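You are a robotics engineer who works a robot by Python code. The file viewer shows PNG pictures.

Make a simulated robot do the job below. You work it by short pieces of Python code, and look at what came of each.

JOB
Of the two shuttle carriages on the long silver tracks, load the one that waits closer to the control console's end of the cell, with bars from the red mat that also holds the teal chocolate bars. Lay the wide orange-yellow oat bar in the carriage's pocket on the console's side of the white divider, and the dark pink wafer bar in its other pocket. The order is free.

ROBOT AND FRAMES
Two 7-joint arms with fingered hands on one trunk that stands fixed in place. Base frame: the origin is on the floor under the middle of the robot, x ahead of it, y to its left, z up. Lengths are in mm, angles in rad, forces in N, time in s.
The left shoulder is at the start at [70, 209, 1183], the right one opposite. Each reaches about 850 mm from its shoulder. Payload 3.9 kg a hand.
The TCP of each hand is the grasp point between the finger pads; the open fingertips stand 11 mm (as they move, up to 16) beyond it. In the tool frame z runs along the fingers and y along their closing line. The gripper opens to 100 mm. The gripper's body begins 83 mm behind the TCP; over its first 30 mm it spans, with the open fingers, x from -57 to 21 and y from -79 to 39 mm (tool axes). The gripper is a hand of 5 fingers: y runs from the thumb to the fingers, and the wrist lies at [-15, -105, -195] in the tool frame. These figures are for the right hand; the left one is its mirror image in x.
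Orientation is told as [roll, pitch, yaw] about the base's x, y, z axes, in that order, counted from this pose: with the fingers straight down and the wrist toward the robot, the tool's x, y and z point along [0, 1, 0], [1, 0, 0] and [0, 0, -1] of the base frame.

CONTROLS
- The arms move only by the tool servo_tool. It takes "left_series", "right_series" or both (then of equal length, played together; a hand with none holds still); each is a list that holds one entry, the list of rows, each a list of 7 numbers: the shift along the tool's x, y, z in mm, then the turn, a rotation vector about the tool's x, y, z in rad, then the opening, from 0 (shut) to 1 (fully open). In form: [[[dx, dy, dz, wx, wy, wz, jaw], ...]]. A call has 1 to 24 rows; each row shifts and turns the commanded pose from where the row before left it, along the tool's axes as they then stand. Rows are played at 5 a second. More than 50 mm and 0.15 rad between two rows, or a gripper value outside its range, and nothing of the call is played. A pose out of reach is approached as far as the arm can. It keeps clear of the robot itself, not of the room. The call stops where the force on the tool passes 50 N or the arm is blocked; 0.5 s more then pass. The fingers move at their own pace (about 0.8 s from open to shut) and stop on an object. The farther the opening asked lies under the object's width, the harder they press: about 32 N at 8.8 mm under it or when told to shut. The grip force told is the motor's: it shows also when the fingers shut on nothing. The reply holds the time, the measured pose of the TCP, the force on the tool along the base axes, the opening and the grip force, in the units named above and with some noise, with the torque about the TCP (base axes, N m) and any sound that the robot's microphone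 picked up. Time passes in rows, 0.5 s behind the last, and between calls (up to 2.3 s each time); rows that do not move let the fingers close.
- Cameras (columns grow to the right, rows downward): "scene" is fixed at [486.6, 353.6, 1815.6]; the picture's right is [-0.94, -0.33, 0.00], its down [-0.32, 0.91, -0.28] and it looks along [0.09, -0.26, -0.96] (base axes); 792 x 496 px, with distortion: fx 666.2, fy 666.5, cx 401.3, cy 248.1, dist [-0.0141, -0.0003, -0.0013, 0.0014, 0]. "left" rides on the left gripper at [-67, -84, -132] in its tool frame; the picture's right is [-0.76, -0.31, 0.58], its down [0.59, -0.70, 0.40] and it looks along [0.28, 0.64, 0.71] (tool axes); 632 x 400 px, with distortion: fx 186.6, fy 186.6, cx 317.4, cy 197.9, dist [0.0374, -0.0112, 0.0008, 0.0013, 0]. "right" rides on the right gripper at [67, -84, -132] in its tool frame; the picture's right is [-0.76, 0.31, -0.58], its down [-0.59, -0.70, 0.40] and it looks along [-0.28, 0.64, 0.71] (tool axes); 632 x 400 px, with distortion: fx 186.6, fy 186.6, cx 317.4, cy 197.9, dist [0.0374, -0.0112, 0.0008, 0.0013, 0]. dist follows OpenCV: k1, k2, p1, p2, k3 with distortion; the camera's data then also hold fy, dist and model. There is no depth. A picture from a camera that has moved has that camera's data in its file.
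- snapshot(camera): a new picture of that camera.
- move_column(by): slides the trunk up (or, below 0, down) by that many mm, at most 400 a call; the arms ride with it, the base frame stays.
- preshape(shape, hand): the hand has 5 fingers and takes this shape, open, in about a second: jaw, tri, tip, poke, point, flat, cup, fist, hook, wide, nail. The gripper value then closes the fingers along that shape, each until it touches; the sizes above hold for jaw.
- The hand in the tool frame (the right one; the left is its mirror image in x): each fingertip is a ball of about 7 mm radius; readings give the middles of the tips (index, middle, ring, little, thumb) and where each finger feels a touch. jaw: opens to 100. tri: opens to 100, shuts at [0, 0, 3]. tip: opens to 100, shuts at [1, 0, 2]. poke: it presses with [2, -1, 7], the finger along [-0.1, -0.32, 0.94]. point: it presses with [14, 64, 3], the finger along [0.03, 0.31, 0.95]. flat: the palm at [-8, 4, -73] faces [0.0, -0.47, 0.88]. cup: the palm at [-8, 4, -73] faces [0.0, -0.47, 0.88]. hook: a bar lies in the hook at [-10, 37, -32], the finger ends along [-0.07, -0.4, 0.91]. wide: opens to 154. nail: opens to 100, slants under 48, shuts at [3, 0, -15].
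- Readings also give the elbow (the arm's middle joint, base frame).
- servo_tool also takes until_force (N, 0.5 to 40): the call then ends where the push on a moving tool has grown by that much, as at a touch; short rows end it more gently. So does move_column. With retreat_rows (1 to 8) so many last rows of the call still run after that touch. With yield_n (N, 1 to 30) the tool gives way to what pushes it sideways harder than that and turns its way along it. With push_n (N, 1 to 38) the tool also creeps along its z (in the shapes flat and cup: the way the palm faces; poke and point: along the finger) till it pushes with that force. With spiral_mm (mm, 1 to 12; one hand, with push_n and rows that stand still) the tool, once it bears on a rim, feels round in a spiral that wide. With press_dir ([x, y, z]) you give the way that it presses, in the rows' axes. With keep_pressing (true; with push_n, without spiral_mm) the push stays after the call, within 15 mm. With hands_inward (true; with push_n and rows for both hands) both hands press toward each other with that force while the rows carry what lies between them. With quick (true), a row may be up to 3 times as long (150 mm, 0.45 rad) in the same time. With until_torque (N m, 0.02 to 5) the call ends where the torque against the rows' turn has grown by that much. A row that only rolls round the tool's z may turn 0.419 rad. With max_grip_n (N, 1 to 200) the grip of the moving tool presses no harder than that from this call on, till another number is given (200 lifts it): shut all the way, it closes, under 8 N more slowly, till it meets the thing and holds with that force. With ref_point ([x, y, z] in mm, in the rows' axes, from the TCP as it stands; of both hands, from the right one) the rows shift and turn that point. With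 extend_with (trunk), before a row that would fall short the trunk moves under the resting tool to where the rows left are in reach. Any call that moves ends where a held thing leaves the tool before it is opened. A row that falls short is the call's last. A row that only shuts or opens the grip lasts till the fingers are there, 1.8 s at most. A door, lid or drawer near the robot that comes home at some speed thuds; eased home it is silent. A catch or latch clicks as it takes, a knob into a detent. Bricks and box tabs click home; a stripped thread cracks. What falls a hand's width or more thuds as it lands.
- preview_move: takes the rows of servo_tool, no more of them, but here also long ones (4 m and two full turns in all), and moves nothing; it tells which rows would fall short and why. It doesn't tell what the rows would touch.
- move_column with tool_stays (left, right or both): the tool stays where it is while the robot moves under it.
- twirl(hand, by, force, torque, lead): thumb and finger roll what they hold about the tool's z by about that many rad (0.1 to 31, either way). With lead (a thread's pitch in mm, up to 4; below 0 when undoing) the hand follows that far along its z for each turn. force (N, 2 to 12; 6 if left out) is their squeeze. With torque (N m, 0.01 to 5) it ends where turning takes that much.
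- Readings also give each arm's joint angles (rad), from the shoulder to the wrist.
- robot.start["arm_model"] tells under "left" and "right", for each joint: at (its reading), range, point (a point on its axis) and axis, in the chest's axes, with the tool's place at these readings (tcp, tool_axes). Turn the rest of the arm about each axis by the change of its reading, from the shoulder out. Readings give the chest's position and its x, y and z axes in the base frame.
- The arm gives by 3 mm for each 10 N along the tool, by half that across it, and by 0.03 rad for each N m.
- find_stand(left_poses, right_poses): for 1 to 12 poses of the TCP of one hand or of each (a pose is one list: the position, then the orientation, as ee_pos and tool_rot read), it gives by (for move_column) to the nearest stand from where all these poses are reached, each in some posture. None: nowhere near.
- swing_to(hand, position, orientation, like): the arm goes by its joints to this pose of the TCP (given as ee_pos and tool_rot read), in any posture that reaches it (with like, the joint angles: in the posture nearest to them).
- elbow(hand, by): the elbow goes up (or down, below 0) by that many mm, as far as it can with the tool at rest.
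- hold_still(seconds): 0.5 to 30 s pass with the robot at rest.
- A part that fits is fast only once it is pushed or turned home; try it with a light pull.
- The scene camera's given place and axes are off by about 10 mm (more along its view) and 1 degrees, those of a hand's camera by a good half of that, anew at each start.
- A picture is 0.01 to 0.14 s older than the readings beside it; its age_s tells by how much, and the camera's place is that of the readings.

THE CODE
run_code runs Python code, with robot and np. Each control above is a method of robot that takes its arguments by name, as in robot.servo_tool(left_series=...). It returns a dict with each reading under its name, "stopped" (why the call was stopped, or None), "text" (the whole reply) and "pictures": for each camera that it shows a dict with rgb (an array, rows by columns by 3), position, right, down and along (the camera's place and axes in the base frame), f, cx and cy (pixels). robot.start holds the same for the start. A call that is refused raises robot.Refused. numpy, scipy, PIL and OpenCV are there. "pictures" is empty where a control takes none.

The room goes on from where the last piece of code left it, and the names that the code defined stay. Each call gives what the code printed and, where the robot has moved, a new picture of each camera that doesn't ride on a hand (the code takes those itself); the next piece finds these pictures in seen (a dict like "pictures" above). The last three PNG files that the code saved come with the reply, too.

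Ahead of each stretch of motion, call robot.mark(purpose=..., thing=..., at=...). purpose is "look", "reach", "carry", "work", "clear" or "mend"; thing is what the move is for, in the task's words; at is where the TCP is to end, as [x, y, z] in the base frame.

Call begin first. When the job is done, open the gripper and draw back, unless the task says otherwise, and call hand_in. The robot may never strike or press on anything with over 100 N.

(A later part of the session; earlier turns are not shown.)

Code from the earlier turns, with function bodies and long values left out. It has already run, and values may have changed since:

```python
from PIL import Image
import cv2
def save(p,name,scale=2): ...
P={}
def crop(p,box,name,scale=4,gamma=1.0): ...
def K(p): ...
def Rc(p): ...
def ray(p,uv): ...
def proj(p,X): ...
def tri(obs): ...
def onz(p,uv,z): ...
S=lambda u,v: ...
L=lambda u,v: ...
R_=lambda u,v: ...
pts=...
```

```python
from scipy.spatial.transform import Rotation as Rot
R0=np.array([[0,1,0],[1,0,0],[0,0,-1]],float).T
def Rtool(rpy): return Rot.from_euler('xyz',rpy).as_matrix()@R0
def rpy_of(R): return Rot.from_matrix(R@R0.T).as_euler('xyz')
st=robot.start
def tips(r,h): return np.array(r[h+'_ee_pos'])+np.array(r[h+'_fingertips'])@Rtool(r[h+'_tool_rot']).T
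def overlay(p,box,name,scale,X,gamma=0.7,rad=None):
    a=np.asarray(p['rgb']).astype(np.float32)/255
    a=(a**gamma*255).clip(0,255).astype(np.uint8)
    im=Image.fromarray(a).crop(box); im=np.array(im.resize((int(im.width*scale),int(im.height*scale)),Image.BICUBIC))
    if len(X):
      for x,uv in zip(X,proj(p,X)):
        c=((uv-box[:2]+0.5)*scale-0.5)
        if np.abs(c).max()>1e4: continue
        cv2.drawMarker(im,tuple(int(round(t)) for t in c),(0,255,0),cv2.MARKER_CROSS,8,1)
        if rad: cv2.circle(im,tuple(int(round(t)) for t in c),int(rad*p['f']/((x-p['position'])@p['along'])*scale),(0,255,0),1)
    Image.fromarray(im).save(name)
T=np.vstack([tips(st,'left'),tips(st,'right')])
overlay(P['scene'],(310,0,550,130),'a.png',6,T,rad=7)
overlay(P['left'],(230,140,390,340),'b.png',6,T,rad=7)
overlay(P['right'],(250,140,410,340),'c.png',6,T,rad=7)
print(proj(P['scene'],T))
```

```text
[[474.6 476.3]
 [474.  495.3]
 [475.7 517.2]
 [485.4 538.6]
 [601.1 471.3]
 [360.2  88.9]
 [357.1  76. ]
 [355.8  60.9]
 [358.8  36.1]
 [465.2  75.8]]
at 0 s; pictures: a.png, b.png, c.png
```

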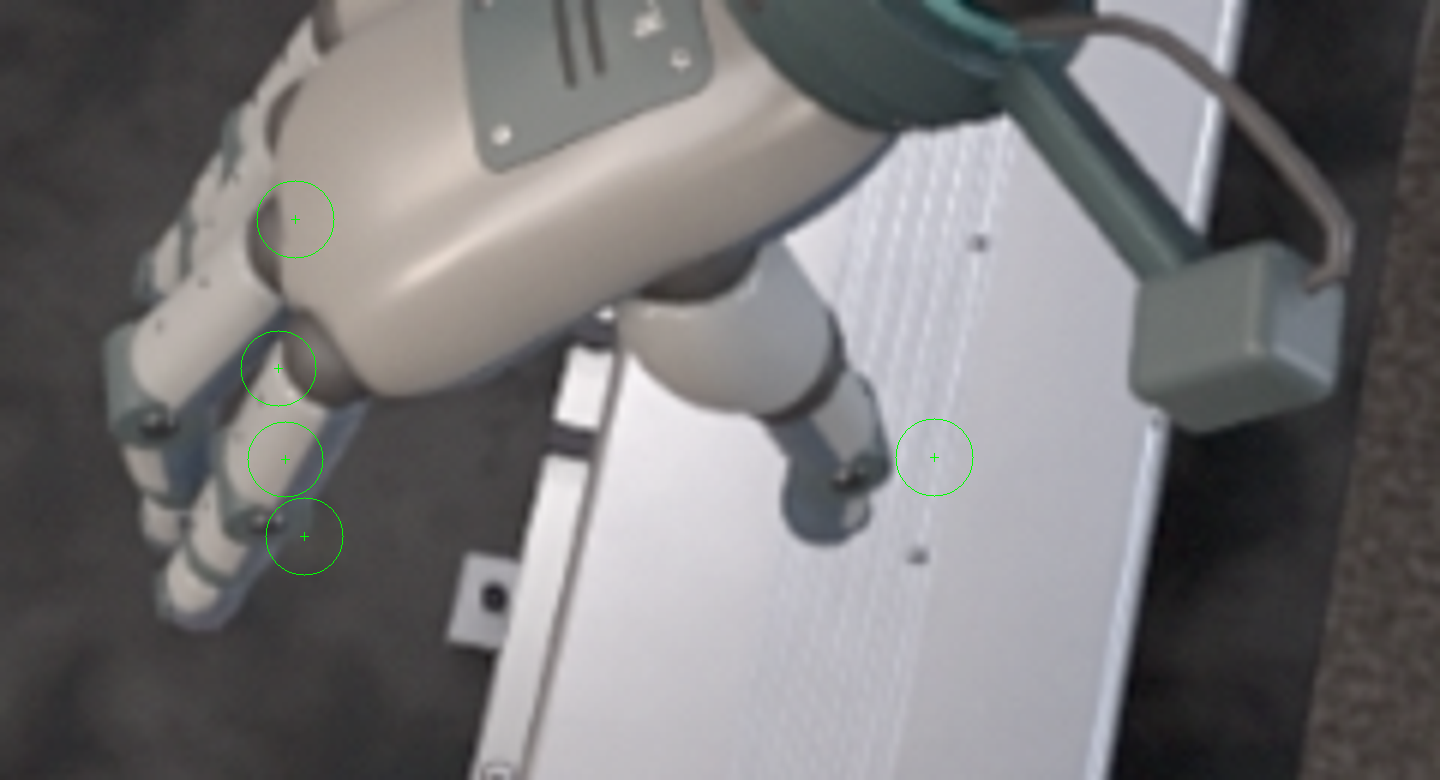

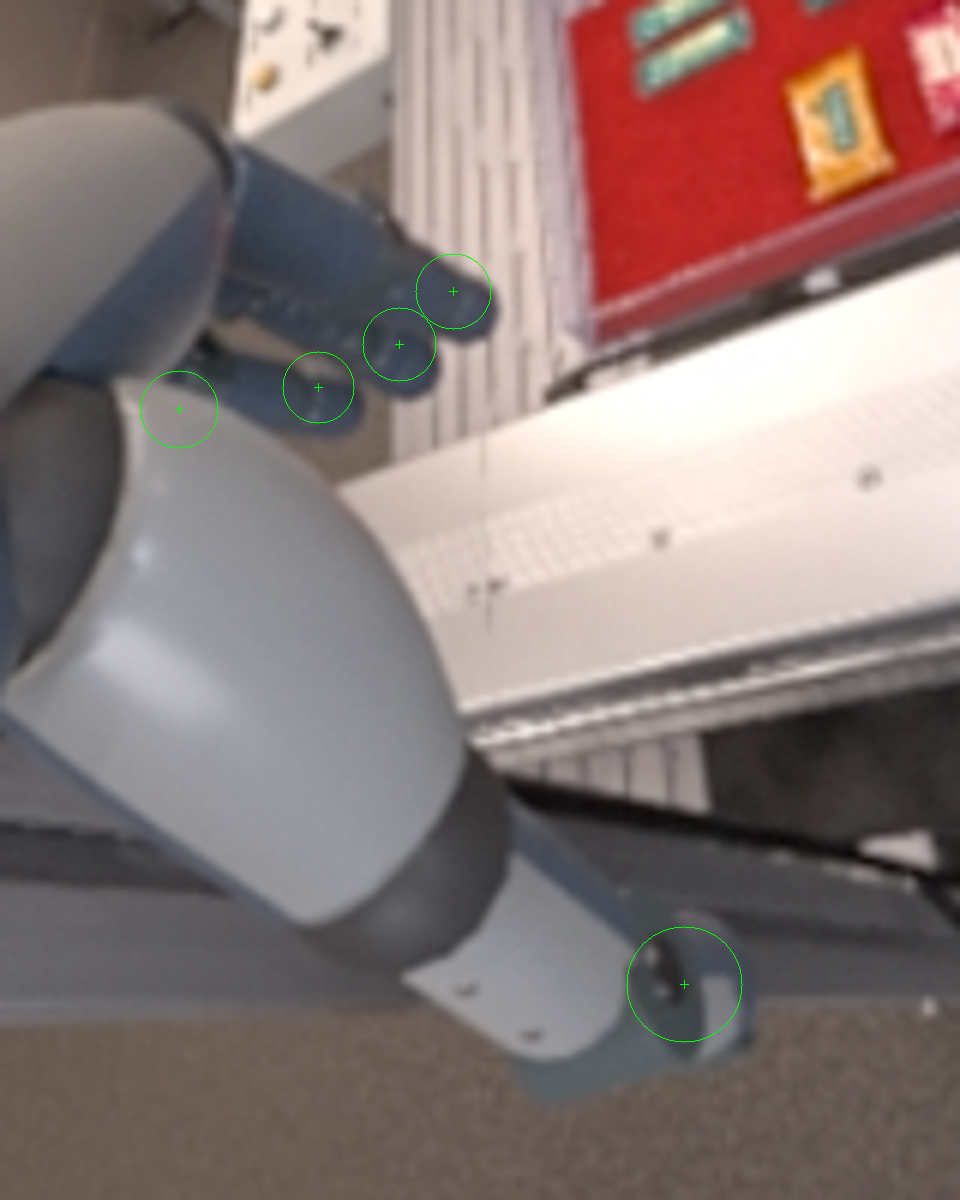

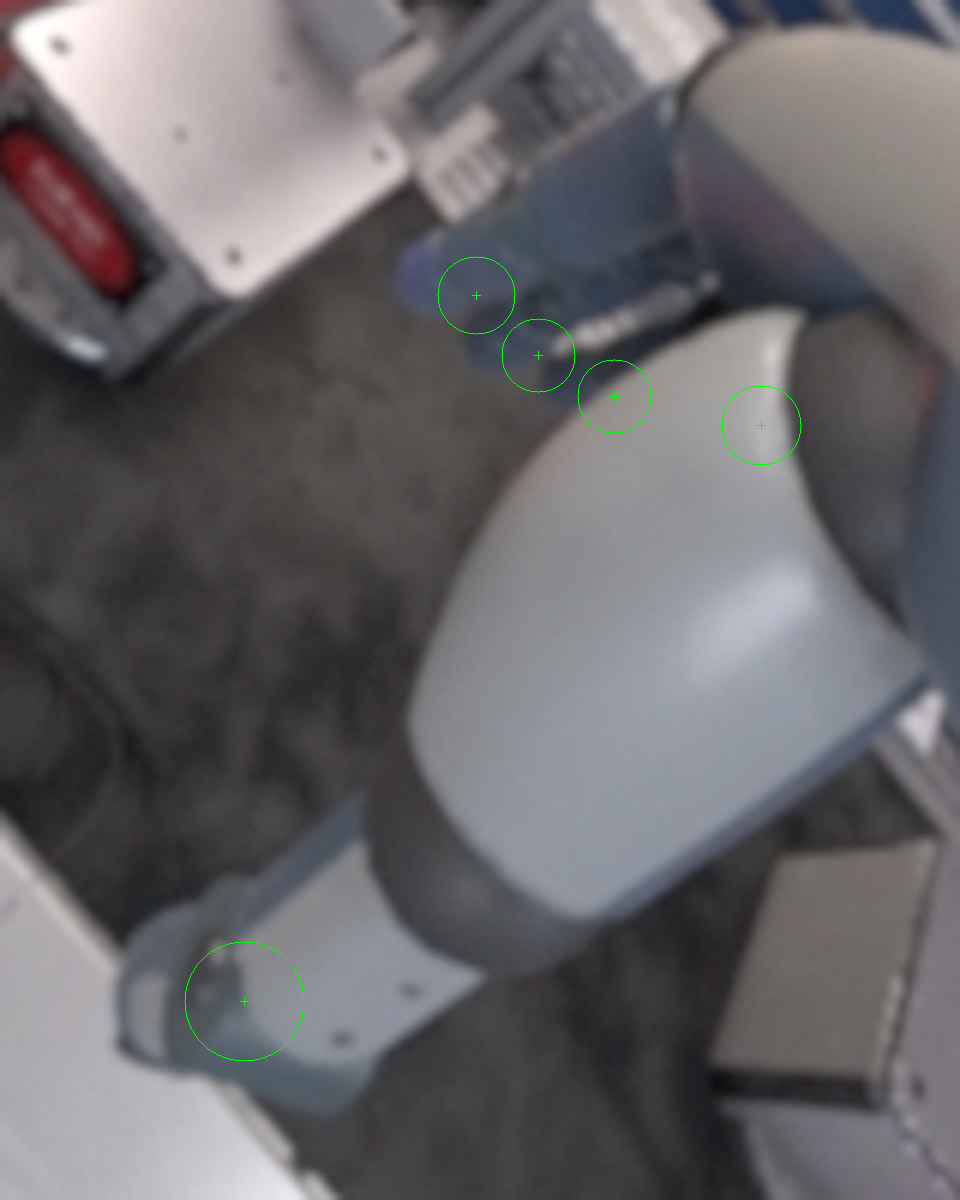

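```python
from scipy.optimize import least_squares
overlay(P['scene'],(440,430,640,496),'a.png',7,T,rad=7)
def cor(p,c):
    q=dict(p);R=Rc(p);Rn=R@Rot.from_rotvec(c[3:6]).as_matrix()
    q['position']=np.array(p['position'],float)+R@c[:3];q['right'],q['down'],q['along']=Rn.T
    return q
def cp(box0,scale,u,v): return (box0[0]+(u+.5)/scale-.5,box0[1]+(v+.5)/scale-.5)
# views: name->(camera, picture)
V={'S0':('scene',P['scene']),'L0':('left',P['left']),'R0':('right',P['right'])}
sa=lambda u,v:('S0',cp((320,250),8,u,v),0.4)
sb=lambda u,v:('S0',cp((160,330),9,u,v),0.5)
sc=lambda u,v:('S0',cp((0,150),4,u,v),0.4)
la=lambda u,v,s=0.5:('L0',cp((230,0),4,u,v),s)
ra=lambda u,v,s=0.5:('R0',cp((0,0),4,u,v),s)
OBS={'s1':[sa(466,290),la(1016,610),ra(680,828)],'s2':[sa(899,376),la(1108,742),ra(446,940)],'s3':[sa(329,920),la(762,704),ra(492,628)],'s4':[sa(776,1012),la(814,826),ra(226,703)],
'c1':[sa(1118,392),la(1180,818),('R0',cp((0,0),2,158,513),0.5)],'c2':[sa(1001,1026),la(861,890),ra(79,771)],
'div_far':[sa(316,608),la(854,638,1),ra(608,702,1)],'div_near':[sa(910,727),la(943,804,1),ra(268,818,1)],
'box1':[sc(546,130),la(885,164),ra(1253,663)],'box2':[sc(876,193),la(971,253),ra(1155,731)],'box3':[sc(780,517),la(752,377),ra(1040,590)],'box4':[sc(438,447),la(699,287),ra(1156,542)],
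'box5':[sc(767,340),la(842,300),ra(1120,650)],'box6':[sc(553,298),la(797,243),ra(1187,610)],
'trk1':[sa(659,1178),la(749,828)],'trk2':[('S0',cp((0,0),2,775,941),.5),la(579,878),ra(66,449)],
'trk3':[sa(865,128),la(1229,692),('R0',cp((0,0),2,293,509),0.5)],'trk4':[('S0',cp((0,0),2,881,410),.5),la(1568,592),('R0',cp((0,0),2,374,595),0.5)],
'trk5':[('S0',cp((0,0),2,904,294),.5),('R0',cp((0,0),2,452,678),0.5)],'trk6':[('S0',cp((0,0),2,926,185),.5),('R0',cp((0,0),2,524,759),0.5)],
'oatlab':[sb(522,868),la(561,640,1),ra(742,478,1)],'pinklab':[sb(546,475),la(628,592,1),ra(830,550,1)],
}
KN=[('S0',cp((310,0),6,200,590),T[5],1.2),('S0',cp((310,0),6,826,503),T[9],1.0),('S0',(463.5,481),T[0],1.5),
('L0',cp((230,140),6,461,307),T[0],1),('L0',cp((230,140),6,404,362),T[1],1),('L0',cp((230,140),6,328,401),T[2],1),('L0',cp((230,140),6,698,988),T[4],2),
('R0',cp((250,140),6,430,277),T[5],1),('R0',cp((250,140),6,500,343),T[6],1),('R0',cp((250,140),6,178,990),T[9],2)]
LEVEL=[['s1','s2','s3','s4'],['c1','c2'],['box1','box2','box3','box4','box5','box6'],['trk1','trk2','trk3','trk4','trk5','trk6'],['div_far','div_near']]
cams=['scene','left','right']
def BA(verbose=True):
    names=list(OBS);vn=[v for v in V if V[v][0]!='scene']
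    X0=np.array([tri([(V[v][1],uv) for v,uv,s in OBS[n]])[0] for n in names])
    def unpack(x):
        C={c:x[6*i:6*i+6]*np.array([1,1,1,.001,.001,.001]) for i,c in enumerate(cams)}
        D={v:x[18+6*i:24+6*i]*np.array([1,1,1,.001,.001,.001]) for i,v in enumerate(vn)}
        Q={v:cor(V[v][1],C[V[v][0]]+D.get(v,0)) for v in V}
        return C,D,Q,dict(zip(names,x[18+6*len(vn):].reshape(-1,3)))
    def res(x,lab=None):
        C,D,Q,X=unpack(x);r=[]
        for v in V:
            it=[(n,uv,X[n],s) for n in names for vv,uv,s in OBS[n] if vv==v]+[('known',uv,Xk,s) for vv,uv,Xk,s in KN if vv==v]
            if not it: continue
            e=proj(Q[v],np.array([i[2] for i in it]))-np.array([i[1] for i in it])
            r+=list((e/np.array([i[3] for i in it])[:,None]).ravel())
            if lab is not None: lab+=[(v,i[0],ee) for i,ee in zip(it,e)]
        r+=list(C['scene']/np.array([8,8,14,.014,.014,.014]))
        for c in cams[1:]: r+=list(C[c]/np.array([4,4,6,.008,.008,.008]))
        for v in vn: r+=list(D[v]/np.array([.5,.5,.5,.002,.002,.002]))
        for g in LEVEL:
            z=np.array([X[n][2] for n in g if n in X]);r+=list((z-z.mean())/0.3)
        for n,z,s in ZK: r.append((X[n][2]-z)/s)
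        return np.array(r)
    s=least_squares(res,np.r_[np.zeros(18+6*len(vn)),X0.ravel()],loss='soft_l1',f_scale=2)
    C,D,Q,X=unpack(s.x)
    cov=np.linalg.inv(s.jac.T@s.jac);sd=np.sqrt(np.diag(cov))[18+6*len(vn):].reshape(-1,3)
    if verbose:
        print('cost',s.cost)
        for c in cams: print(c,C[c][:3],np.degrees(C[c][3:]).round(2).tolist())
        for n,d in zip(names,sd): print(n,X[n],d)
        lab=[];res(s.x,lab)
        print([(v,n,e.round(1).tolist()) for v,n,e in lab if np.linalg.norm(e)>1.2])
    return C,Q,X
ZK=[]
C,Q,X=BA()
```

```text
cost 16.80619578564922
scene [ 7.4  1.7 -2.5] [0.75, 0.61, 1.12]
left [-1.9 -2.8 -4.9] [0.02, 0.19, -0.25]
right [6.8 1.1 1.5] [-0.42, 0.16, 0.33]
s1 [573.4 155.8 922.2] [1.6 1.  2.5]
s2 [497.  147.5 922.2] [1.4 1.  2.5]
s3 [560.2 265.7 922.2] [1.6 1.1 2.5]
s4 [484.7 257.  922.1] [1.4 1.1 2.5]
c1 [460.5 137.7 918.9] [1.3 1.  2.6]
c2 [448.2 246.9 918.9] [1.4 1.1 2.6]
div_far [578.3 217.9 931.3] [1.6 1.  2.8]
div_near [477.9 206.4 931.3] [1.4 1.1 2.8]
box1 [959.  117.4 915.4] [3.3 1.5 3.2]
box2 [834.4 102.9 915.4] [2.5 1.4 3.2]
box3 [820.  224.9 915.4] [2.5 1.3 3.2]
box4 [944.8 239.4 915.4] [3.3 1.5 3.2]
box5 [849.9 166.4 915.4] [2.7 1.3 3.2]
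box6 [929.3 176.2 915.4] [3.1 1.4 3.2]
trk1 [495.2 287.4 905.4] [1.6 1.2 2.8]
trk2 [484.3 382.6 905.4] [1.6 1.6 2.8]
trk3 [516.4 102.4 905.3] [1.5 1.1 2.8]
trk4 [526.8   9.3 905.3] [1.5 1.3 2.8]
trk5 [538.  -85.1 905.3] [1.6 1.7 2.8]
trk6 [ 548.1 -178.3  905.3] [1.7 2.2 2.8]
oatlab [737.6 404.1 821.2] [2.9 2.  5.2]
pinklab [759.2 344.8 817.5] [3.1 1.8 5.5]
[('L0', 'known', [-1.8, -0.3]), ('R0', 'pinklab', [-1.3, -0.2])]
at 0 s; pictures: a.png
```

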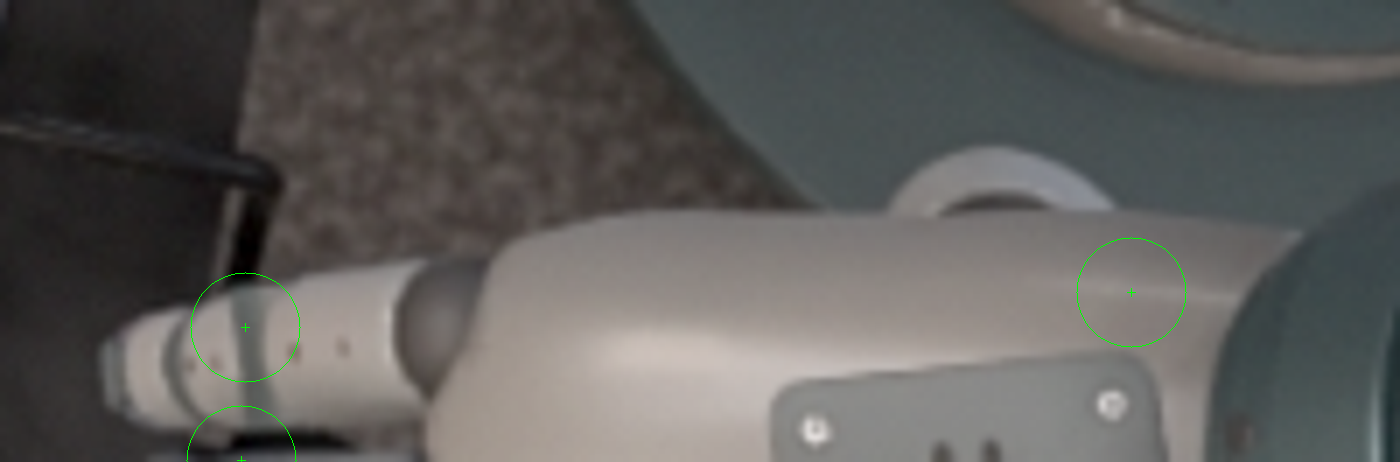

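```python
Sq=Q['S0']
def oz(o,z): return onz(Q[o[0]],o[1],z)
def rect(name,c):
    c=np.array(c);print(name,c.round(1).tolist());m=c.mean(0)
    d=(c[0]+c[3]-c[1]-c[2])/2;w=(c[3]+c[2]-c[0]-c[1])/2
    print('  mid',m,'len',np.linalg.norm(d).round(1),'wid',np.linalg.norm(w).round(1),'yaw %.3f'%np.arctan2(d[1],d[0]),'yaw2 %.3f'%np.arctan2(-w[0],w[1]))
rect('oat',[oz(sb(*u),814) for u in [(292,692),(824,806),(750,1098),(217,980)]])
rect('oatbody',[oz(sb(*u),815) for u in [(360,725),(760,806),(695,1072),(290,980)]])
rect('pink',[oz(sb(*u),812) for u in [(354,316),(866,432),(812,640),(303,530)]])
rect('pinkbody',[oz(sb(*u),813) for u in [(400,345),(790,430),(760,610),(355,530)]])
rect('floor',[oz(sa(*u),921) for u in [(420,250),(950,355),(825,1060),(275,940)]])
rect('rimout',[oz(sa(*u),933) for u in [(388,185),(1008,305),(862,1105),(225,975)]])
for n,o in {'mat_nr':[sb(1135,285),la(722,650),ra(745,655)],'traytop_nr':[sb(1150,235),la(720,635),ra(745,632)],'mat_fr':[sc(425,695),la(634,430),ra(1050,520)],'traytop_fr':[sc(378,662),la(622,390),ra(1088,517)],
 'teal1':[sc(503,805),la(610,472),ra(1000,524)],'teal2':[sc(684,842),la(624,525),ra(935,544)],'mat_fl':[la(378,572),ra(850,278)],'traytop_fl':[la(356,548),ra(860,228)],'traytop_nl':[la(385,770),ra(385,215)],
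 'carr_fr':[sa(285,118),la(1038,538),ra(797,828)],'carr_fl':[sa(93,962),la(720,665),ra(575,582)],'console':[la(158,642),ra(790,112)],'fin':[sc(396,165),la(802,120),ra(1274,580)]}.items():
    print(n,*tri([(Q[v],uv) for v,uv,s in o]))
for u in [(305,992*2/2/2),(330,385),(362,262),(410,70)]: print('trackfar',onz(Sq,u,903))
```

```text
oat [[786.0, 390.4, 814.0], [696.6, 380.0, 814.0], [691.1, 426.2, 814.0], [779.7, 436.2, 814.0]]
  mid [738.4 408.2 814. ] len 89.6 wid 46.3 yaw 0.114 yaw2 0.128
oatbody [[773.1, 391.7, 815.0], [706.3, 383.2, 815.0], [700.8, 425.1, 815.0], [768.2, 432.4, 815.0]]
  mid [737.1 408.1 815. ] len 67.6 wid 41.6 yaw 0.117 yaw2 0.125
pink [[800.9, 330.7, 812.0], [712.7, 321.8, 812.0], [708.7, 356.0, 812.0], [795.2, 365.8, 812.0]]
  mid [754.4 343.6 812. ] len 87.9 wid 35.0 yaw 0.107 yaw2 0.139
pinkbody [[791.4, 332.8, 813.0], [724.5, 325.5, 813.0], [718.4, 354.2, 813.0], [786.7, 363.1, 813.0]]
  mid [755.3 343.9 813. ] len 68.1 wid 30.0 yaw 0.119 yaw2 0.182
floor [[582.9, 151.6, 921.0], [490.1, 140.8, 921.0], [474.6, 261.7, 921.0], [567.8, 271.4, 921.0]]
  mid [528.9 206.4 921. ] len 93.5 wid 121.3 yaw 0.109 yaw2 0.127
rimout [[590.4, 145.1, 933.0], [483.2, 132.3, 933.0], [466.7, 268.0, 933.0], [572.5, 280.5, 933.0]]
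  mid [528.2 206.5 933. ] len 107.3 wid 136.6 yaw 0.118 yaw2 0.126
mat_nr [678.  285.8 813.5] [0.8, 2.4, 2.7]
traytop_nr [672.  281.6 844.8] [2.6, 2.5, 0.1]
mat_fr [945.1 320.9 827. ] [8.2, 9.0, 8.7]
traytop_fr [965.8 314.2 847.2] [1.3, 1.5, 0.2]
teal1 [913.5 345.7 810.2] [2.1, 2.3, 3.3]
teal2 [844.1 338.7 810.1] [1.1, 1.1, 0.7]
mat_fl [932.4 604.9 805.5] [0.8, 0.8]
traytop_fl [933.4 606.2 849.6] [0.6, 0.6]
traytop_nl [633.4 554.9 862.2] [2.0, 2.0]
carr_fr [612.8 136.3 919.6] [0.4, 0.3, 0.3]
carr_fl [596.  283.1 918.2] [1.0, 1.3, 0.4]
console [1287.4 1283.2  537.1] [48.2, 48.2]
fin [976.3 158.  965.7] [0.6, 0.3, 0.6]
trackfar [575.4 445.9 903. ]
trackfar [592.4 302.6 903. ]
trackfar [607.5 125.9 903. ]
trackfar [ 637.7 -191.4  903. ]
at 0 s; pictures: none, as the robot has not moved
```

```python
np.set_printoptions(precision=3,suppress=True)
A=0.118
U=np.array([np.cos(A),np.sin(A),0]);W=np.array([-np.sin(A),np.cos(A),0]);Z=np.array([0,0,1.])
def Rg(yaw,tilt=0,roll=0):
    # tilt: fingers lean forward (wrist back toward the robot); roll about the bar's long axis
    return Rot.from_rotvec(U*roll).as_matrix()@Rot.from_rotvec(-W*tilt).as_matrix()@Rtool([0,0,yaw])
def rows_to(p0,Ra,p1,Rb,jaw,n=1):
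    rows=[];rv=Rot.from_matrix(Ra.T@Rb).as_rotvec()/n;Rk=Ra.copy()
    for k in range(n):
        rows.append(list(Rk.T@(np.array(p1)-p0)/n)+list(rv)+[jaw]);Rk=Rk@Rot.from_rotvec(rv).as_matrix()
    return [[float(x) for x in r] for r in rows]
p0=np.array(st['left_ee_pos']);Rs=Rtool(st['left_tool_rot'])
oat=np.array([738,408,816.]);pink=np.array([754.5,343.7,815.])
pk1=np.array([524.5,240.5,938.]);pk2=np.array([532,178.5,938.])
for nm,yaw,tl in [('len',A,0),('wid',A+np.pi/2,0),('wid',A+np.pi/2,.17),('wid',A+np.pi/2,.26),('wid',A+np.pi/2,.31),('wid',A+np.pi/2,.35),('wid',A+np.pi/2,.44),('wid-',A-np.pi/2,0),('wid-',A-np.pi/2,.5)]:
    R=Rg(yaw,tl);out=[]
    for ps in ([oat],[pink],[oat,pink,pk1,pk2,pk2+[0,0,60],oat+[0,0,150]]):
        r=robot.find_stand(left_poses=[[float(x) for x in list(p)+list(rpy_of(R))] for p in ps])
        out.append(r.get('by'))
    w=[np.linalg.norm((p+R@[15,-105,-195])[:2]-[70,209]).round() for p in (oat,pink)]
    print(nm,tl,out,w)
print(r)
```

```text
len 0 [None, -200.0, None] [np.float64(597.0), np.float64(595.0)]
wid 0 [None, None, None] [np.float64(672.0), np.float64(683.0)]
wid 0.17 [None, None, None] [np.float64(639.0), np.float64(650.0)]
wid 0.26 [None, None, None] [np.float64(622.0), np.float64(633.0)]
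wid 0.31 [None, None, None] [np.float64(613.0), np.float64(624.0)]
wid 0.35 [None, None, None] [np.float64(606.0), np.float64(617.0)]
wid 0.44 [-200.0, None, None] [np.float64(590.0), np.float64(601.0)]
wid- 0 [None, None, None] [np.float64(737.0), np.float64(728.0)]
wid- 0.5 [None, None, None] [np.float64(646.0), np.float64(635.0)]
{'stopped': None, 'text': 'by: None', 'by': None, 'pictures': {}}
at 0 s; pictures: scene
```

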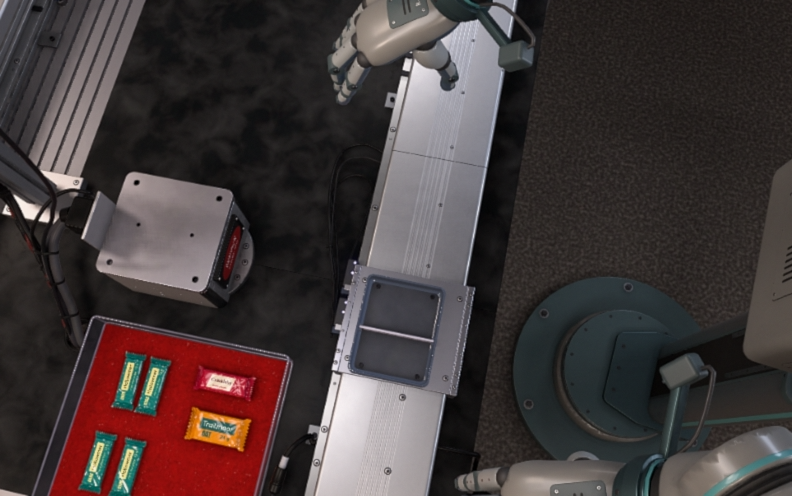

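```python
AM=st['arm_model']
def fk(q,h='left',cz=1183.2):
    m=AM[h];R=np.eye(3);t=np.zeros(3);pts=[]
    for i in range(7):
        a=np.array(m['axis'][i]);a=a/np.linalg.norm(a);p=np.array(m['point'][i])
        pts.append(R@p+t)
        Ri=Rot.from_rotvec(a*(q[i]-m['at'][i])).as_matrix()
        t=R@(p-Ri@p)+t;R=R@Ri
    off=np.array([0.5,0.9,cz])
    return R@np.array(m['tcp'])+t+off,R@np.array(m['tool_axes']).T,np.array(pts)+off
q0=np.array(st['left_joint angles'])
print(fk(q0))
for e in [0.035,0.1,0.2,0.3,0.4,0.5,0.6,0.8,1.0]:
    q=q0.copy();q[3]=e;p,R,pts=fk(q);print(e,np.linalg.norm(pts[5]-pts[1]).round(1),np.linalg.norm(p+R@[15,-105,-195]-pts[1]).round(1))
for nm,yaw,tl in [('len',A,0),('len',A,0.03),('len',A,0.06),('len',A,0.1),('wid',A+np.pi/2,.44),('wid',A+np.pi/2,.48),('wid',A+np.pi/2,.52),('wid',A+np.pi/2,.6)]:
    R=Rg(yaw,tl);out=[]
    for ps in ([oat],[pink],[oat,pink,pk1,pk2,pk2+[0,0,60],oat+[-40,0,120]]):
        r=robot.find_stand(left_poses=[[float(x) for x in list(p)+list(rpy_of(R))] for p in ps])
        out.append(r.get('by'))
    w=[np.linalg.norm((p+R@[15,-105,-195])[:2]-[70,209]).round() for p in (oat,pink)]
    print(nm,tl,out,w)
for nm,yaw,tl in [('len',A,0),('wid',A+np.pi/2,.35),('wid',A+np.pi/2,.52)]:
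    r=robot.preview_move(left_series=[rows_to(p0,Rs,oat,Rg(yaw,tl),0.7,6)]);print(nm,tl,r['text'])
```

```text
(array([ 362.183,  344.567, 1194.031]), array([[-0.416,  0.909,  0.001],
       [ 0.909,  0.416, -0.001],
       [-0.001,  0.   , -1.   ]]), array([[  70.5  ,  140.4  , 1183.2  ],
       [  70.5  ,  209.6  , 1183.2  ],
       [  58.737,  295.205, 1180.698],
       [  51.793,  498.405, 1196.026],
       [ 126.284,  455.43 , 1267.455],
       [ 260.103,  314.674, 1388.906],
       [ 290.322,  328.349, 1345.011]]))
0.035 626.0 626.1
0.1 627.2 627.4
0.2 627.8 628.0
0.3 626.9 627.1
0.4 624.4 624.6
0.5 620.4 620.6
0.6 614.8 615.0
0.8 599.1 599.3
1.0 577.4 577.6
len 0 [None, -200.0, None] [np.float64(597.0), np.float64(595.0)]
len 0.03 [-100.0, -100.0, -100.0] [np.float64(591.0), np.float64(589.0)]
len 0.06 [-100.0, -100.0, -100.0] [np.float64(586.0), np.float64(583.0)]
len 0.1 [-200.0, -200.0, -100.0] [np.float64(579.0), np.float64(576.0)]
wid 0.44 [-200.0, None, None] [np.float64(590.0), np.float64(601.0)]
wid 0.48 [-200.0, -200.0, -200.0] [np.float64(584.0), np.float64(595.0)]
wid 0.52 [-200.0, -200.0, -200.0] [np.float64(577.0), np.float64(588.0)]
wid 0.6 [-200.0, -200.0, -100.0] [np.float64(564.0), np.float64(575.0)]
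len 0 left hand would fall short: row 6 (row 6: joint 7 at its end (1 is at the shoulder); short by 29.0 mm and 0.017 rad; another posture of the arm reaches the last pose; with extend_with the robot looks for a place from which the rows are in reach)
left fingertips at the last pose, as now bent (base frame): [[792.0, 408.0, 816.0], [792.0, 426.0, 812.0], [791.0, 443.0, 816.0], [786.0, 457.0, 837.0], [680.0, 401.0, 813.0]]
wid 0.35 left hand would fall short: row 6 (row 6: the arm is stretched; short by 6.0 mm and 0.017 rad; the last pose is in reach with the trunk moved by -50.0 mm; with extend_with the robot looks for a place from which the rows are in reach)
left fingertips at the last pose, as now bent (base frame): [[736.0, 463.0, 818.0], [721.0, 463.0, 809.0], [704.0, 462.0, 807.0], [683.0, 456.0, 821.0], [745.0, 350.0, 814.0]]
wid 0.52 every row is in reach
left fingertips at the last pose, as now bent (base frame): [[736.0, 463.0, 819.0], [723.0, 463.0, 807.0], [706.0, 462.0, 802.0], [683.0, 456.0, 813.0], [745.0, 350.0, 814.0]]
at 0 s; pictures: scene
```

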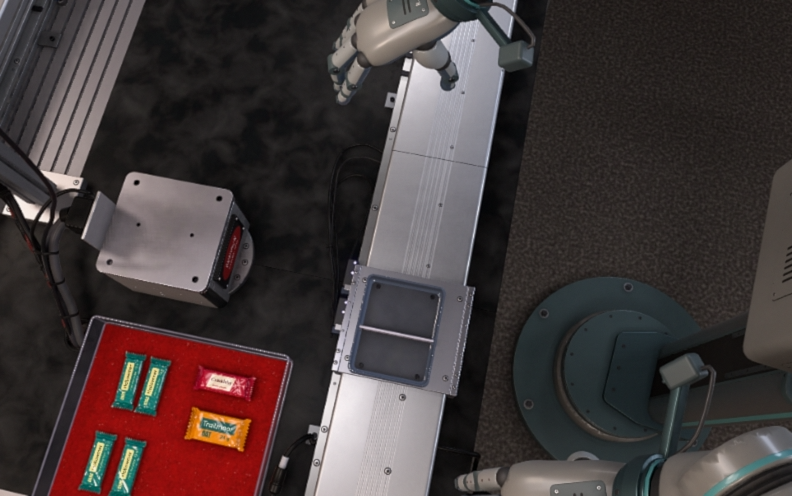

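```python
robot.mark(purpose='reach',thing='orange-yellow oat bar',at=[738,408,816])
r=robot.preshape(shape='tip',hand='left');print(r['text'])
r=robot.move_column(by=-100);print(r['text'])
last=r
```

```text
time: 0.9
left_ee_pos: [362.6, 343.9, 1193.3]
left_tool_rot: [0.0, -0.001, 0.429]
left_wrist_force: [0.4, -0.5, 0.7]
left_moment: [-0.01, 0.0, -0.01]
left_finger_gap: 99.7
left_grasp_force: 0.0
left_shape: tip
left_fingertips: [[-0.8, 54.5, 0.0], [8.7, -11.4, -30.1], [24.2, -15.6, -35.0], [34.9, -12.9, -41.1], [0.8, -58.3, 3.0]]
left_joint angles: [1.784, 1.71, 2.159, 2.351, 0.698, 2.313, -3.011]
left_elbow: [50.8, 498.5, 1191.9]
right_ee_pos: [598.9, -0.1, 1181.2]
right_tool_rot: [0.0, -0.001, 0.43]
right_wrist_force: [0.3, -0.1, 0.5]
right_moment: [0.0, -0.02, 0.02]
right_finger_gap: 100.0
right_grasp_force: 0.0
right_shape: jaw
right_fingertips: [[6.5, 55.5, 0.1], [-11.6, 57.8, 4.2], [-27.6, 57.7, 0.0], [-43.2, 52.0, -21.9], [0.0, -58.0, 2.5]]
right_joint angles: [2.557, 0.267, 0.77, 1.477, -0.578, -0.92, 0.641]
right_elbow: [243.0, -265.2, 1408.5]
trunk travel left (down, up): [-825.0, 15.0]
chest position: [0.5, 0.9, 1183.2]
chest axes: [[1.0, 0.0, 0.0], [0.0, 1.0, 0.0], [0.0, 0.0, 1.0]]
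time: 2.7
left_ee_pos: [362.1, 344.1, 1095.5]
left_tool_rot: [-0.002, -0.001, 0.429]
left_wrist_force: [-0.1, 0.3, 0.2]
left_moment: [-0.04, 0.0, -0.01]
left_finger_gap: 99.6
left_grasp_force: 0.0
left_shape: tip
left_fingertips: [[-0.6, 54.7, -1.8], [9.1, -11.8, -32.4], [23.3, -16.1, -40.7], [34.3, -15.6, -48.5], [0.8, -58.3, 3.0]]
left_joint angles: [1.782, 1.71, 2.159, 2.351, 0.698, 2.311, -3.009]
left_elbow: [52.3, 495.4, 1097.5]
right_ee_pos: [598.1, 0.5, 1081.4]
right_tool_rot: [0.0, -0.003, 0.43]
right_wrist_force: [0.2, 0.2, 1.0]
right_moment: [0.0, 0.0, -0.01]
right_finger_gap: 100.0
right_grasp_force: 0.1
right_shape: jaw
right_fingertips: [[6.5, 55.5, 0.1], [-11.6, 57.8, 4.2], [-27.6, 57.7, 0.0], [-43.2, 52.0, -21.9], [0.0, -58.0, 2.5]]
right_joint angles: [2.557, 0.267, 0.77, 1.478, -0.579, -0.918, 0.641]
right_elbow: [244.4, -261.6, 1309.1]
trunk travel left (down, up): [-725.0, 115.0]
chest position: [-0.4, -1.0, 1084.0]
chest axes: [[1.0, 0.0, 0.0003], [0.0, 1.0, 0.0001], [-0.0003, -0.0001, 1.0]]
at 3 s; pictures: scene
```

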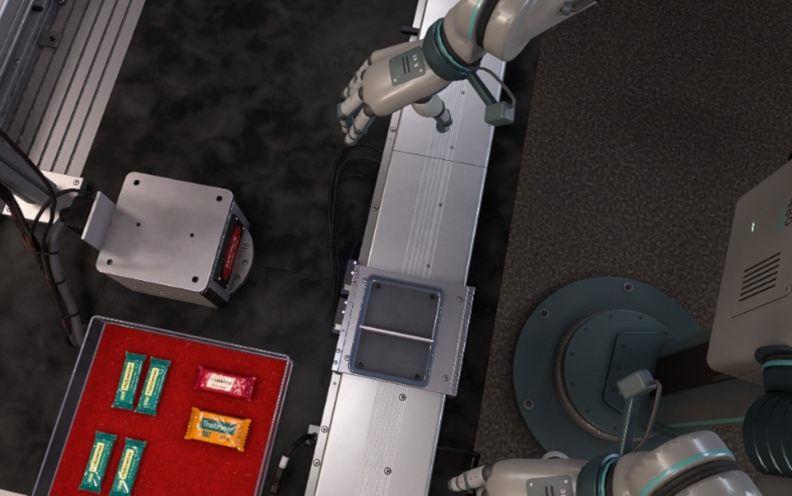

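```python
def snap(tag,cs=('scene','left','right')):
    for c in cs:
        r=robot.snapshot(camera=c);V[c[0].upper()+tag]=(c,r['pictures'][c])
    return r
r=snap('1');last1=last
def QQ(v): return cor(V[v][1],C[V[v][0]])
XX=np.array(list(X.values()))
overlay(QQ('L1'),(260,0,632,260),'a.png',4,XX)
overlay(QQ('R1'),(0,30,372,290),'b.png',4,XX)
T1=np.vstack([tips(last,'left'),tips(last,'right')])
overlay(QQ('S1'),(310,20,550,170),'c.png',6,T1,rad=7)
def pose(r,h='left'): return np.array(r[h+'_ee_pos'],float),Rtool(r[h+'_tool_rot'])
def path_rows(p0,Ra,poses):
    rows=[];p=np.array(p0,float);Rk=Ra
    for p1,Rb,j in poses:
        rows.append([float(x) for x in list(Rk.T@(np.array(p1)-p))+list(Rot.from_matrix(Rk.T@Rb).as_rotvec())+[j]]);p=np.array(p1,float);Rk=Rb
    return rows
def slerp(Ra,Rb,t): return Ra@Rot.from_rotvec(Rot.from_matrix(Ra.T@Rb).as_rotvec()*t).as_matrix()
def ease(n,a=0.25):
    t=(np.arange(n)+.5)/n;v=np.minimum(1,np.minimum(t,1-t)/a+0.1);s=np.cumsum(v);return s/s[-1]
def bez(pts,s):
    pts=[np.array(p,float) for p in pts]
    def f(t):
        q=pts
        while len(q)>1: q=[a+(b-a)*t for a,b in zip(q,q[1:])]
        return q[0]
    tt=np.linspace(0,1,400);c=np.array([f(t) for t in tt]);d=np.r_[0,np.cumsum(np.linalg.norm(np.diff(c,axis=0),axis=1))]
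    return [f(np.interp(x*d[-1],d,tt)) for x in s]
pL,RL=pose(last);pR,RR=pose(last,'right')
Roat=Rg(A+np.pi/2,0.35)
hover=np.array([735,408,880.])
n=16;s=ease(n)
ps=bez([pL,[560,400,1100],[730,408,1060],hover],s)
posL=[(p,slerp(RL,Roat,min(1,t/0.9)),1-0.4*t) for p,t in zip(ps,s)]
posR=[(pR+np.array([-20,-160,0])*t,slerp(RR,Rtool([0,0,0.1]),t),1.0) for t in s]
rowsL=path_rows(pL,RL,posL);rowsR=path_rows(pR,RR,posR)
print(np.array(ps).round());print(np.linalg.norm(np.array(rowsL)[:,:3],axis=1).max(),np.linalg.norm(np.array(rowsL)[:,3:6],axis=1).max())
print(robot.preview_move(left_series=[rowsL+path_rows(hover,Roat,[(oat,Roat,.6)])],right_series=[rowsR+[[0,0,0,0,0,0,1]]])['text'])
```

```text
[[ 370.  346. 1096.]
 [ 388.  351. 1096.]
 [ 415.  358. 1096.]
 [ 452.  367. 1094.]
 [ 489.  375. 1091.]
 [ 527.  382. 1085.]
 [ 564.  389. 1077.]
 [ 600.  394. 1066.]
 [ 635.  399. 1050.]
 [ 667.  402. 1029.]
 [ 694.  405. 1002.]
 [ 715.  407.  969.]
 [ 728.  408.  934.]
 [ 733.  408.  907.]
 [ 735.  408.  889.]
 [ 735.  408.  880.]]
38.50999616118509 0.11288950139935883
every row is in reach
left fingertips at the last pose, as now bent (base frame): [[731.0, 463.0, 815.0], [720.0, 394.0, 841.0], [703.0, 388.0, 844.0], [691.0, 387.0, 847.0], [745.0, 351.0, 811.0]]
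right fingertips at the last pose, as now bent (base frame): [[633.0, -149.0, 1081.0], [637.0, -166.0, 1077.0], [638.0, -183.0, 1081.0], [636.0, -198.0, 1102.0], [521.0, -166.0, 1078.0]]
at 3 s; pictures: scene, a.png, b.png, c.png
```

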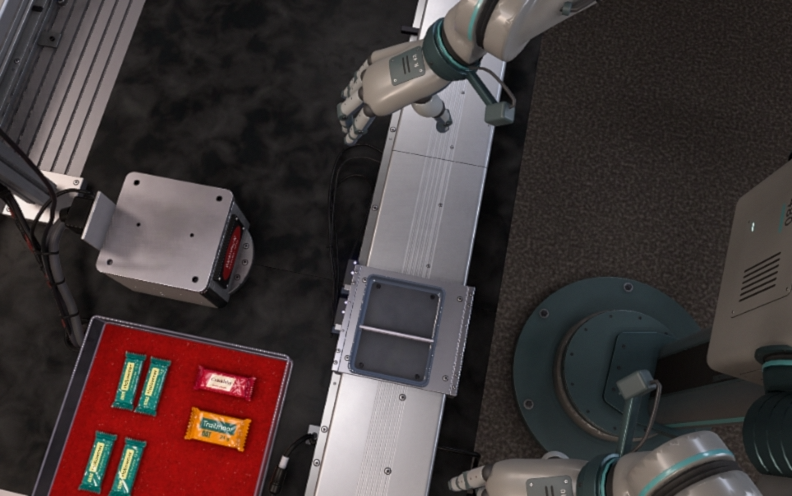

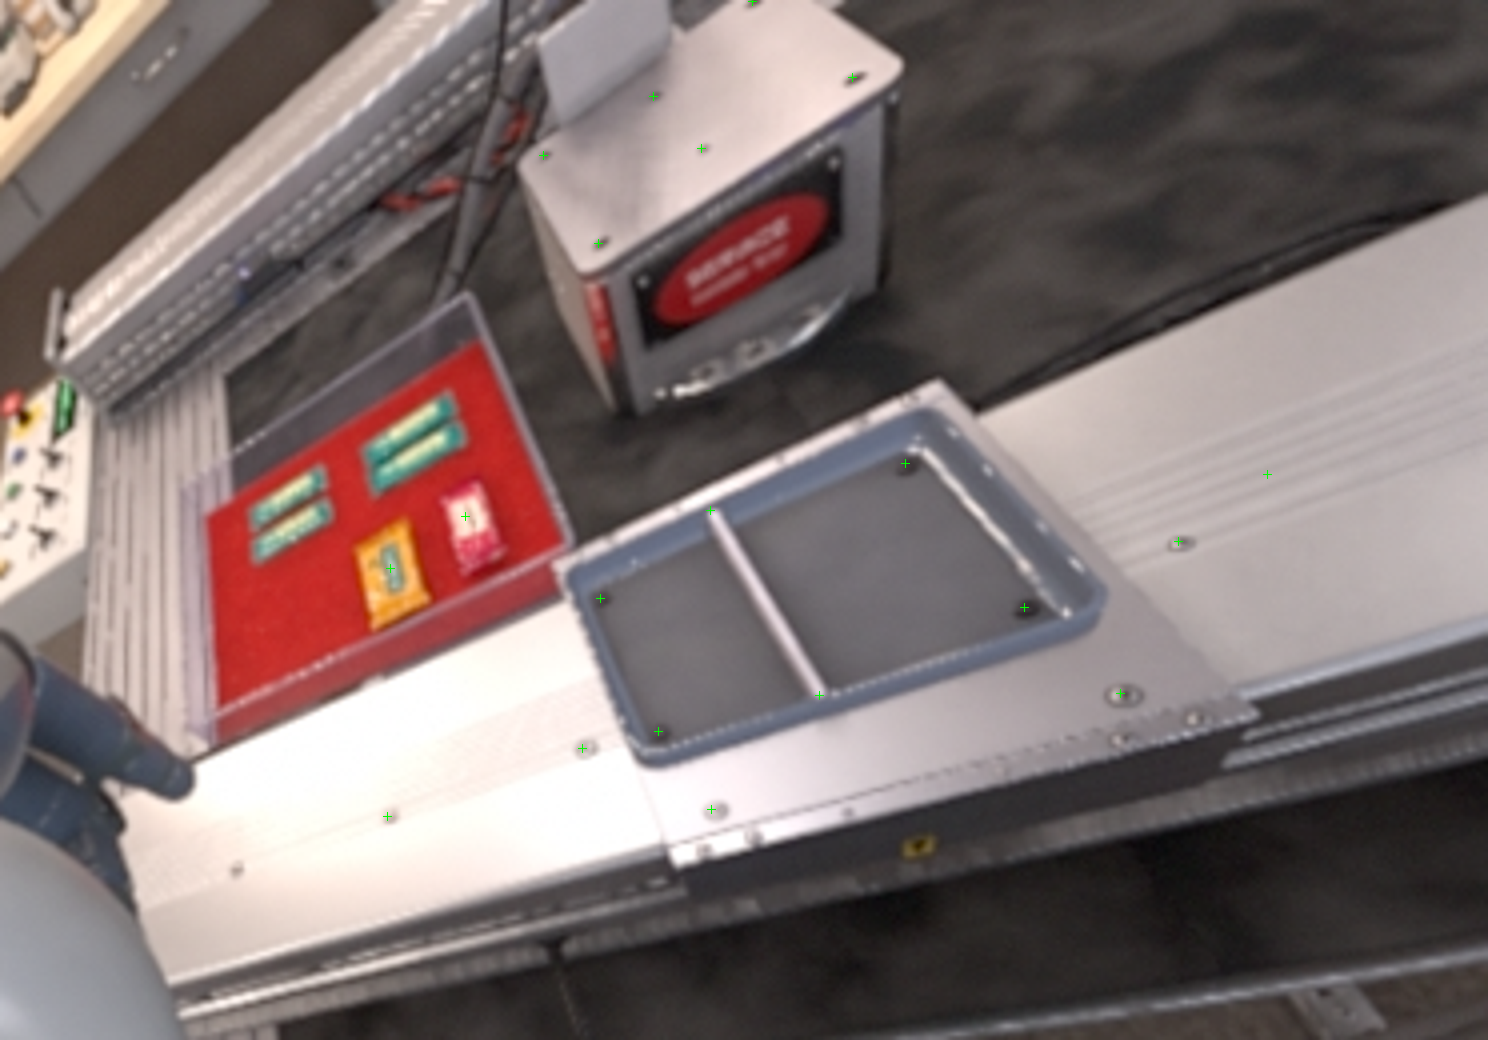

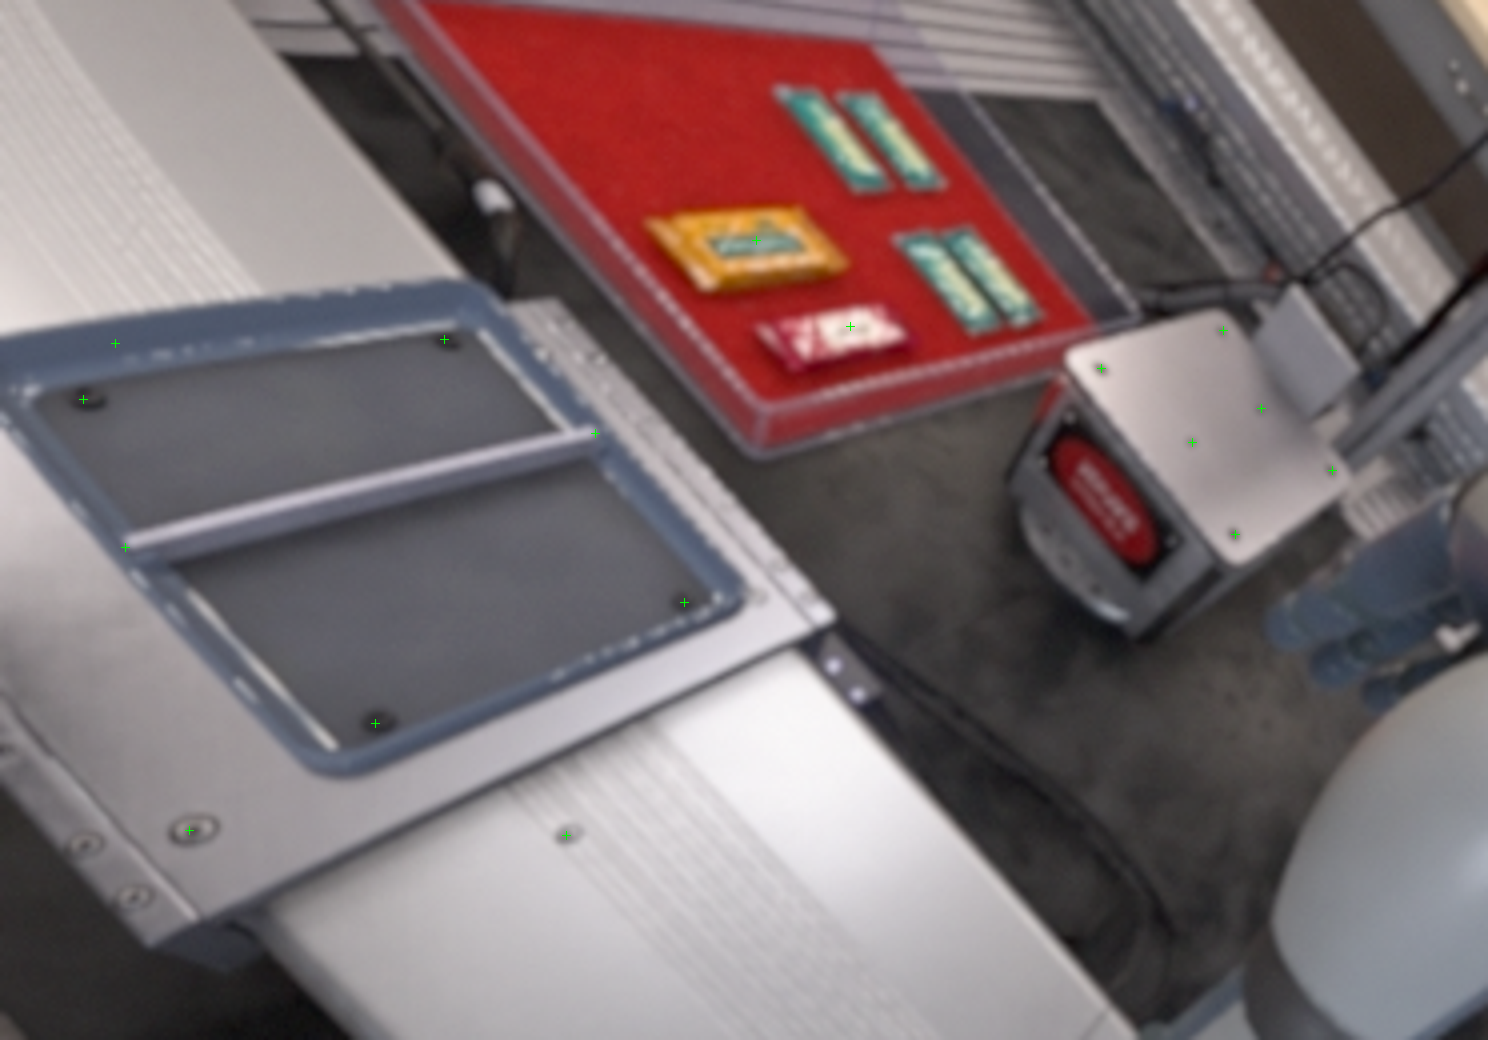

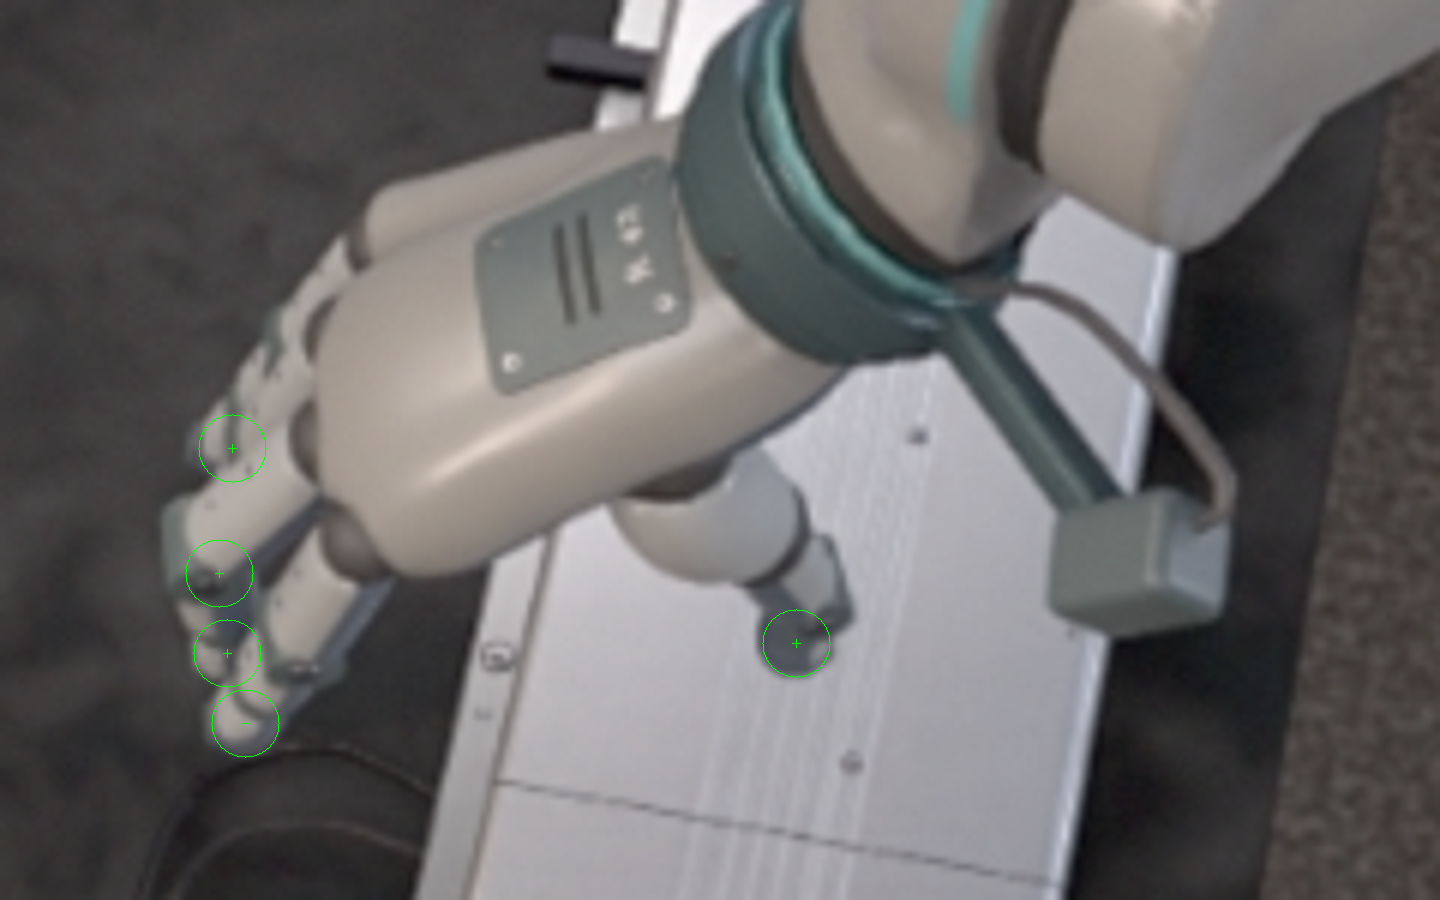

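```python
r=robot.servo_tool(left_series=[rowsL],right_series=[rowsR]);print(r['text']);last=r
snap('2');last2=last
T2=np.vstack([tips(last,'left'),tips(last,'right')])
overlay(QQ('L2'),(0,0,632,400),'a.png',2.5,np.vstack([XX,T2[:5]]))
overlay(QQ('R2'),(0,0,632,400),'b.png',2.5,XX)
```

```text
time: 4.3
left_ee_pos: [450.6, 366.0, 1093.8]
left_tool_rot: [-0.07, -0.033, 0.693]
left_wrist_force: [0.6, 0.9, -0.9]
left_moment: [-0.05, 0.0, -0.01]
left_finger_gap: 62.6
left_grasp_force: 10.0
left_shape: tip
left_fingertips: [[-1.6, 34.5, 3.8], [8.8, -13.9, -37.0], [22.9, -18.8, -45.1], [31.8, -17.0, -53.4], [0.4, -34.2, 4.0]]
left_joint angles: [1.719, 1.48, 2.059, 2.126, 0.393, 2.342, -2.822]
left_elbow: [119.5, 495.1, 1103.8]
right_ee_pos: [595.9, -30.3, 1081.3]
right_tool_rot: [-0.001, -0.004, 0.36]
right_wrist_force: [-0.5, -0.3, 0.0]
right_moment: [-0.03, -0.03, -0.03]
right_finger_gap: 100.0
right_grasp_force: 0.2
right_shape: jaw
right_fingertips: [[6.5, 55.5, 0.1], [-11.6, 57.8, 4.2], [-27.6, 57.7, 0.0], [-43.2, 52.0, -21.9], [0.0, -58.0, 2.5]]
right_joint angles: [2.62, 0.307, 0.7, 1.548, -0.593, -0.892, 0.677]
right_elbow: [229.4, -279.4, 1314.9]
left joints allow a turn about the tool's z of: [0.349, -0.349]
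right joints allow a turn about the tool's z of: [1.047, -1.571]
the left forearm leant on something, up to 34 N
trunk travel left (down, up): [-726.0, 114.0]
chest position: [-0.6, -1.5, 1083.9]
chest axes: [[1.0, -0.0002, 0.0005], [0.0002, 1.0, 0.0006], [-0.0005, -0.0006, 1.0]]
stops so far: 1
stopped in row 6 (left hand): the arm was blocked (forearm on something outside); the commanded pose is now the measured one
at 4 s; pictures: scene, a.png, b.png
```

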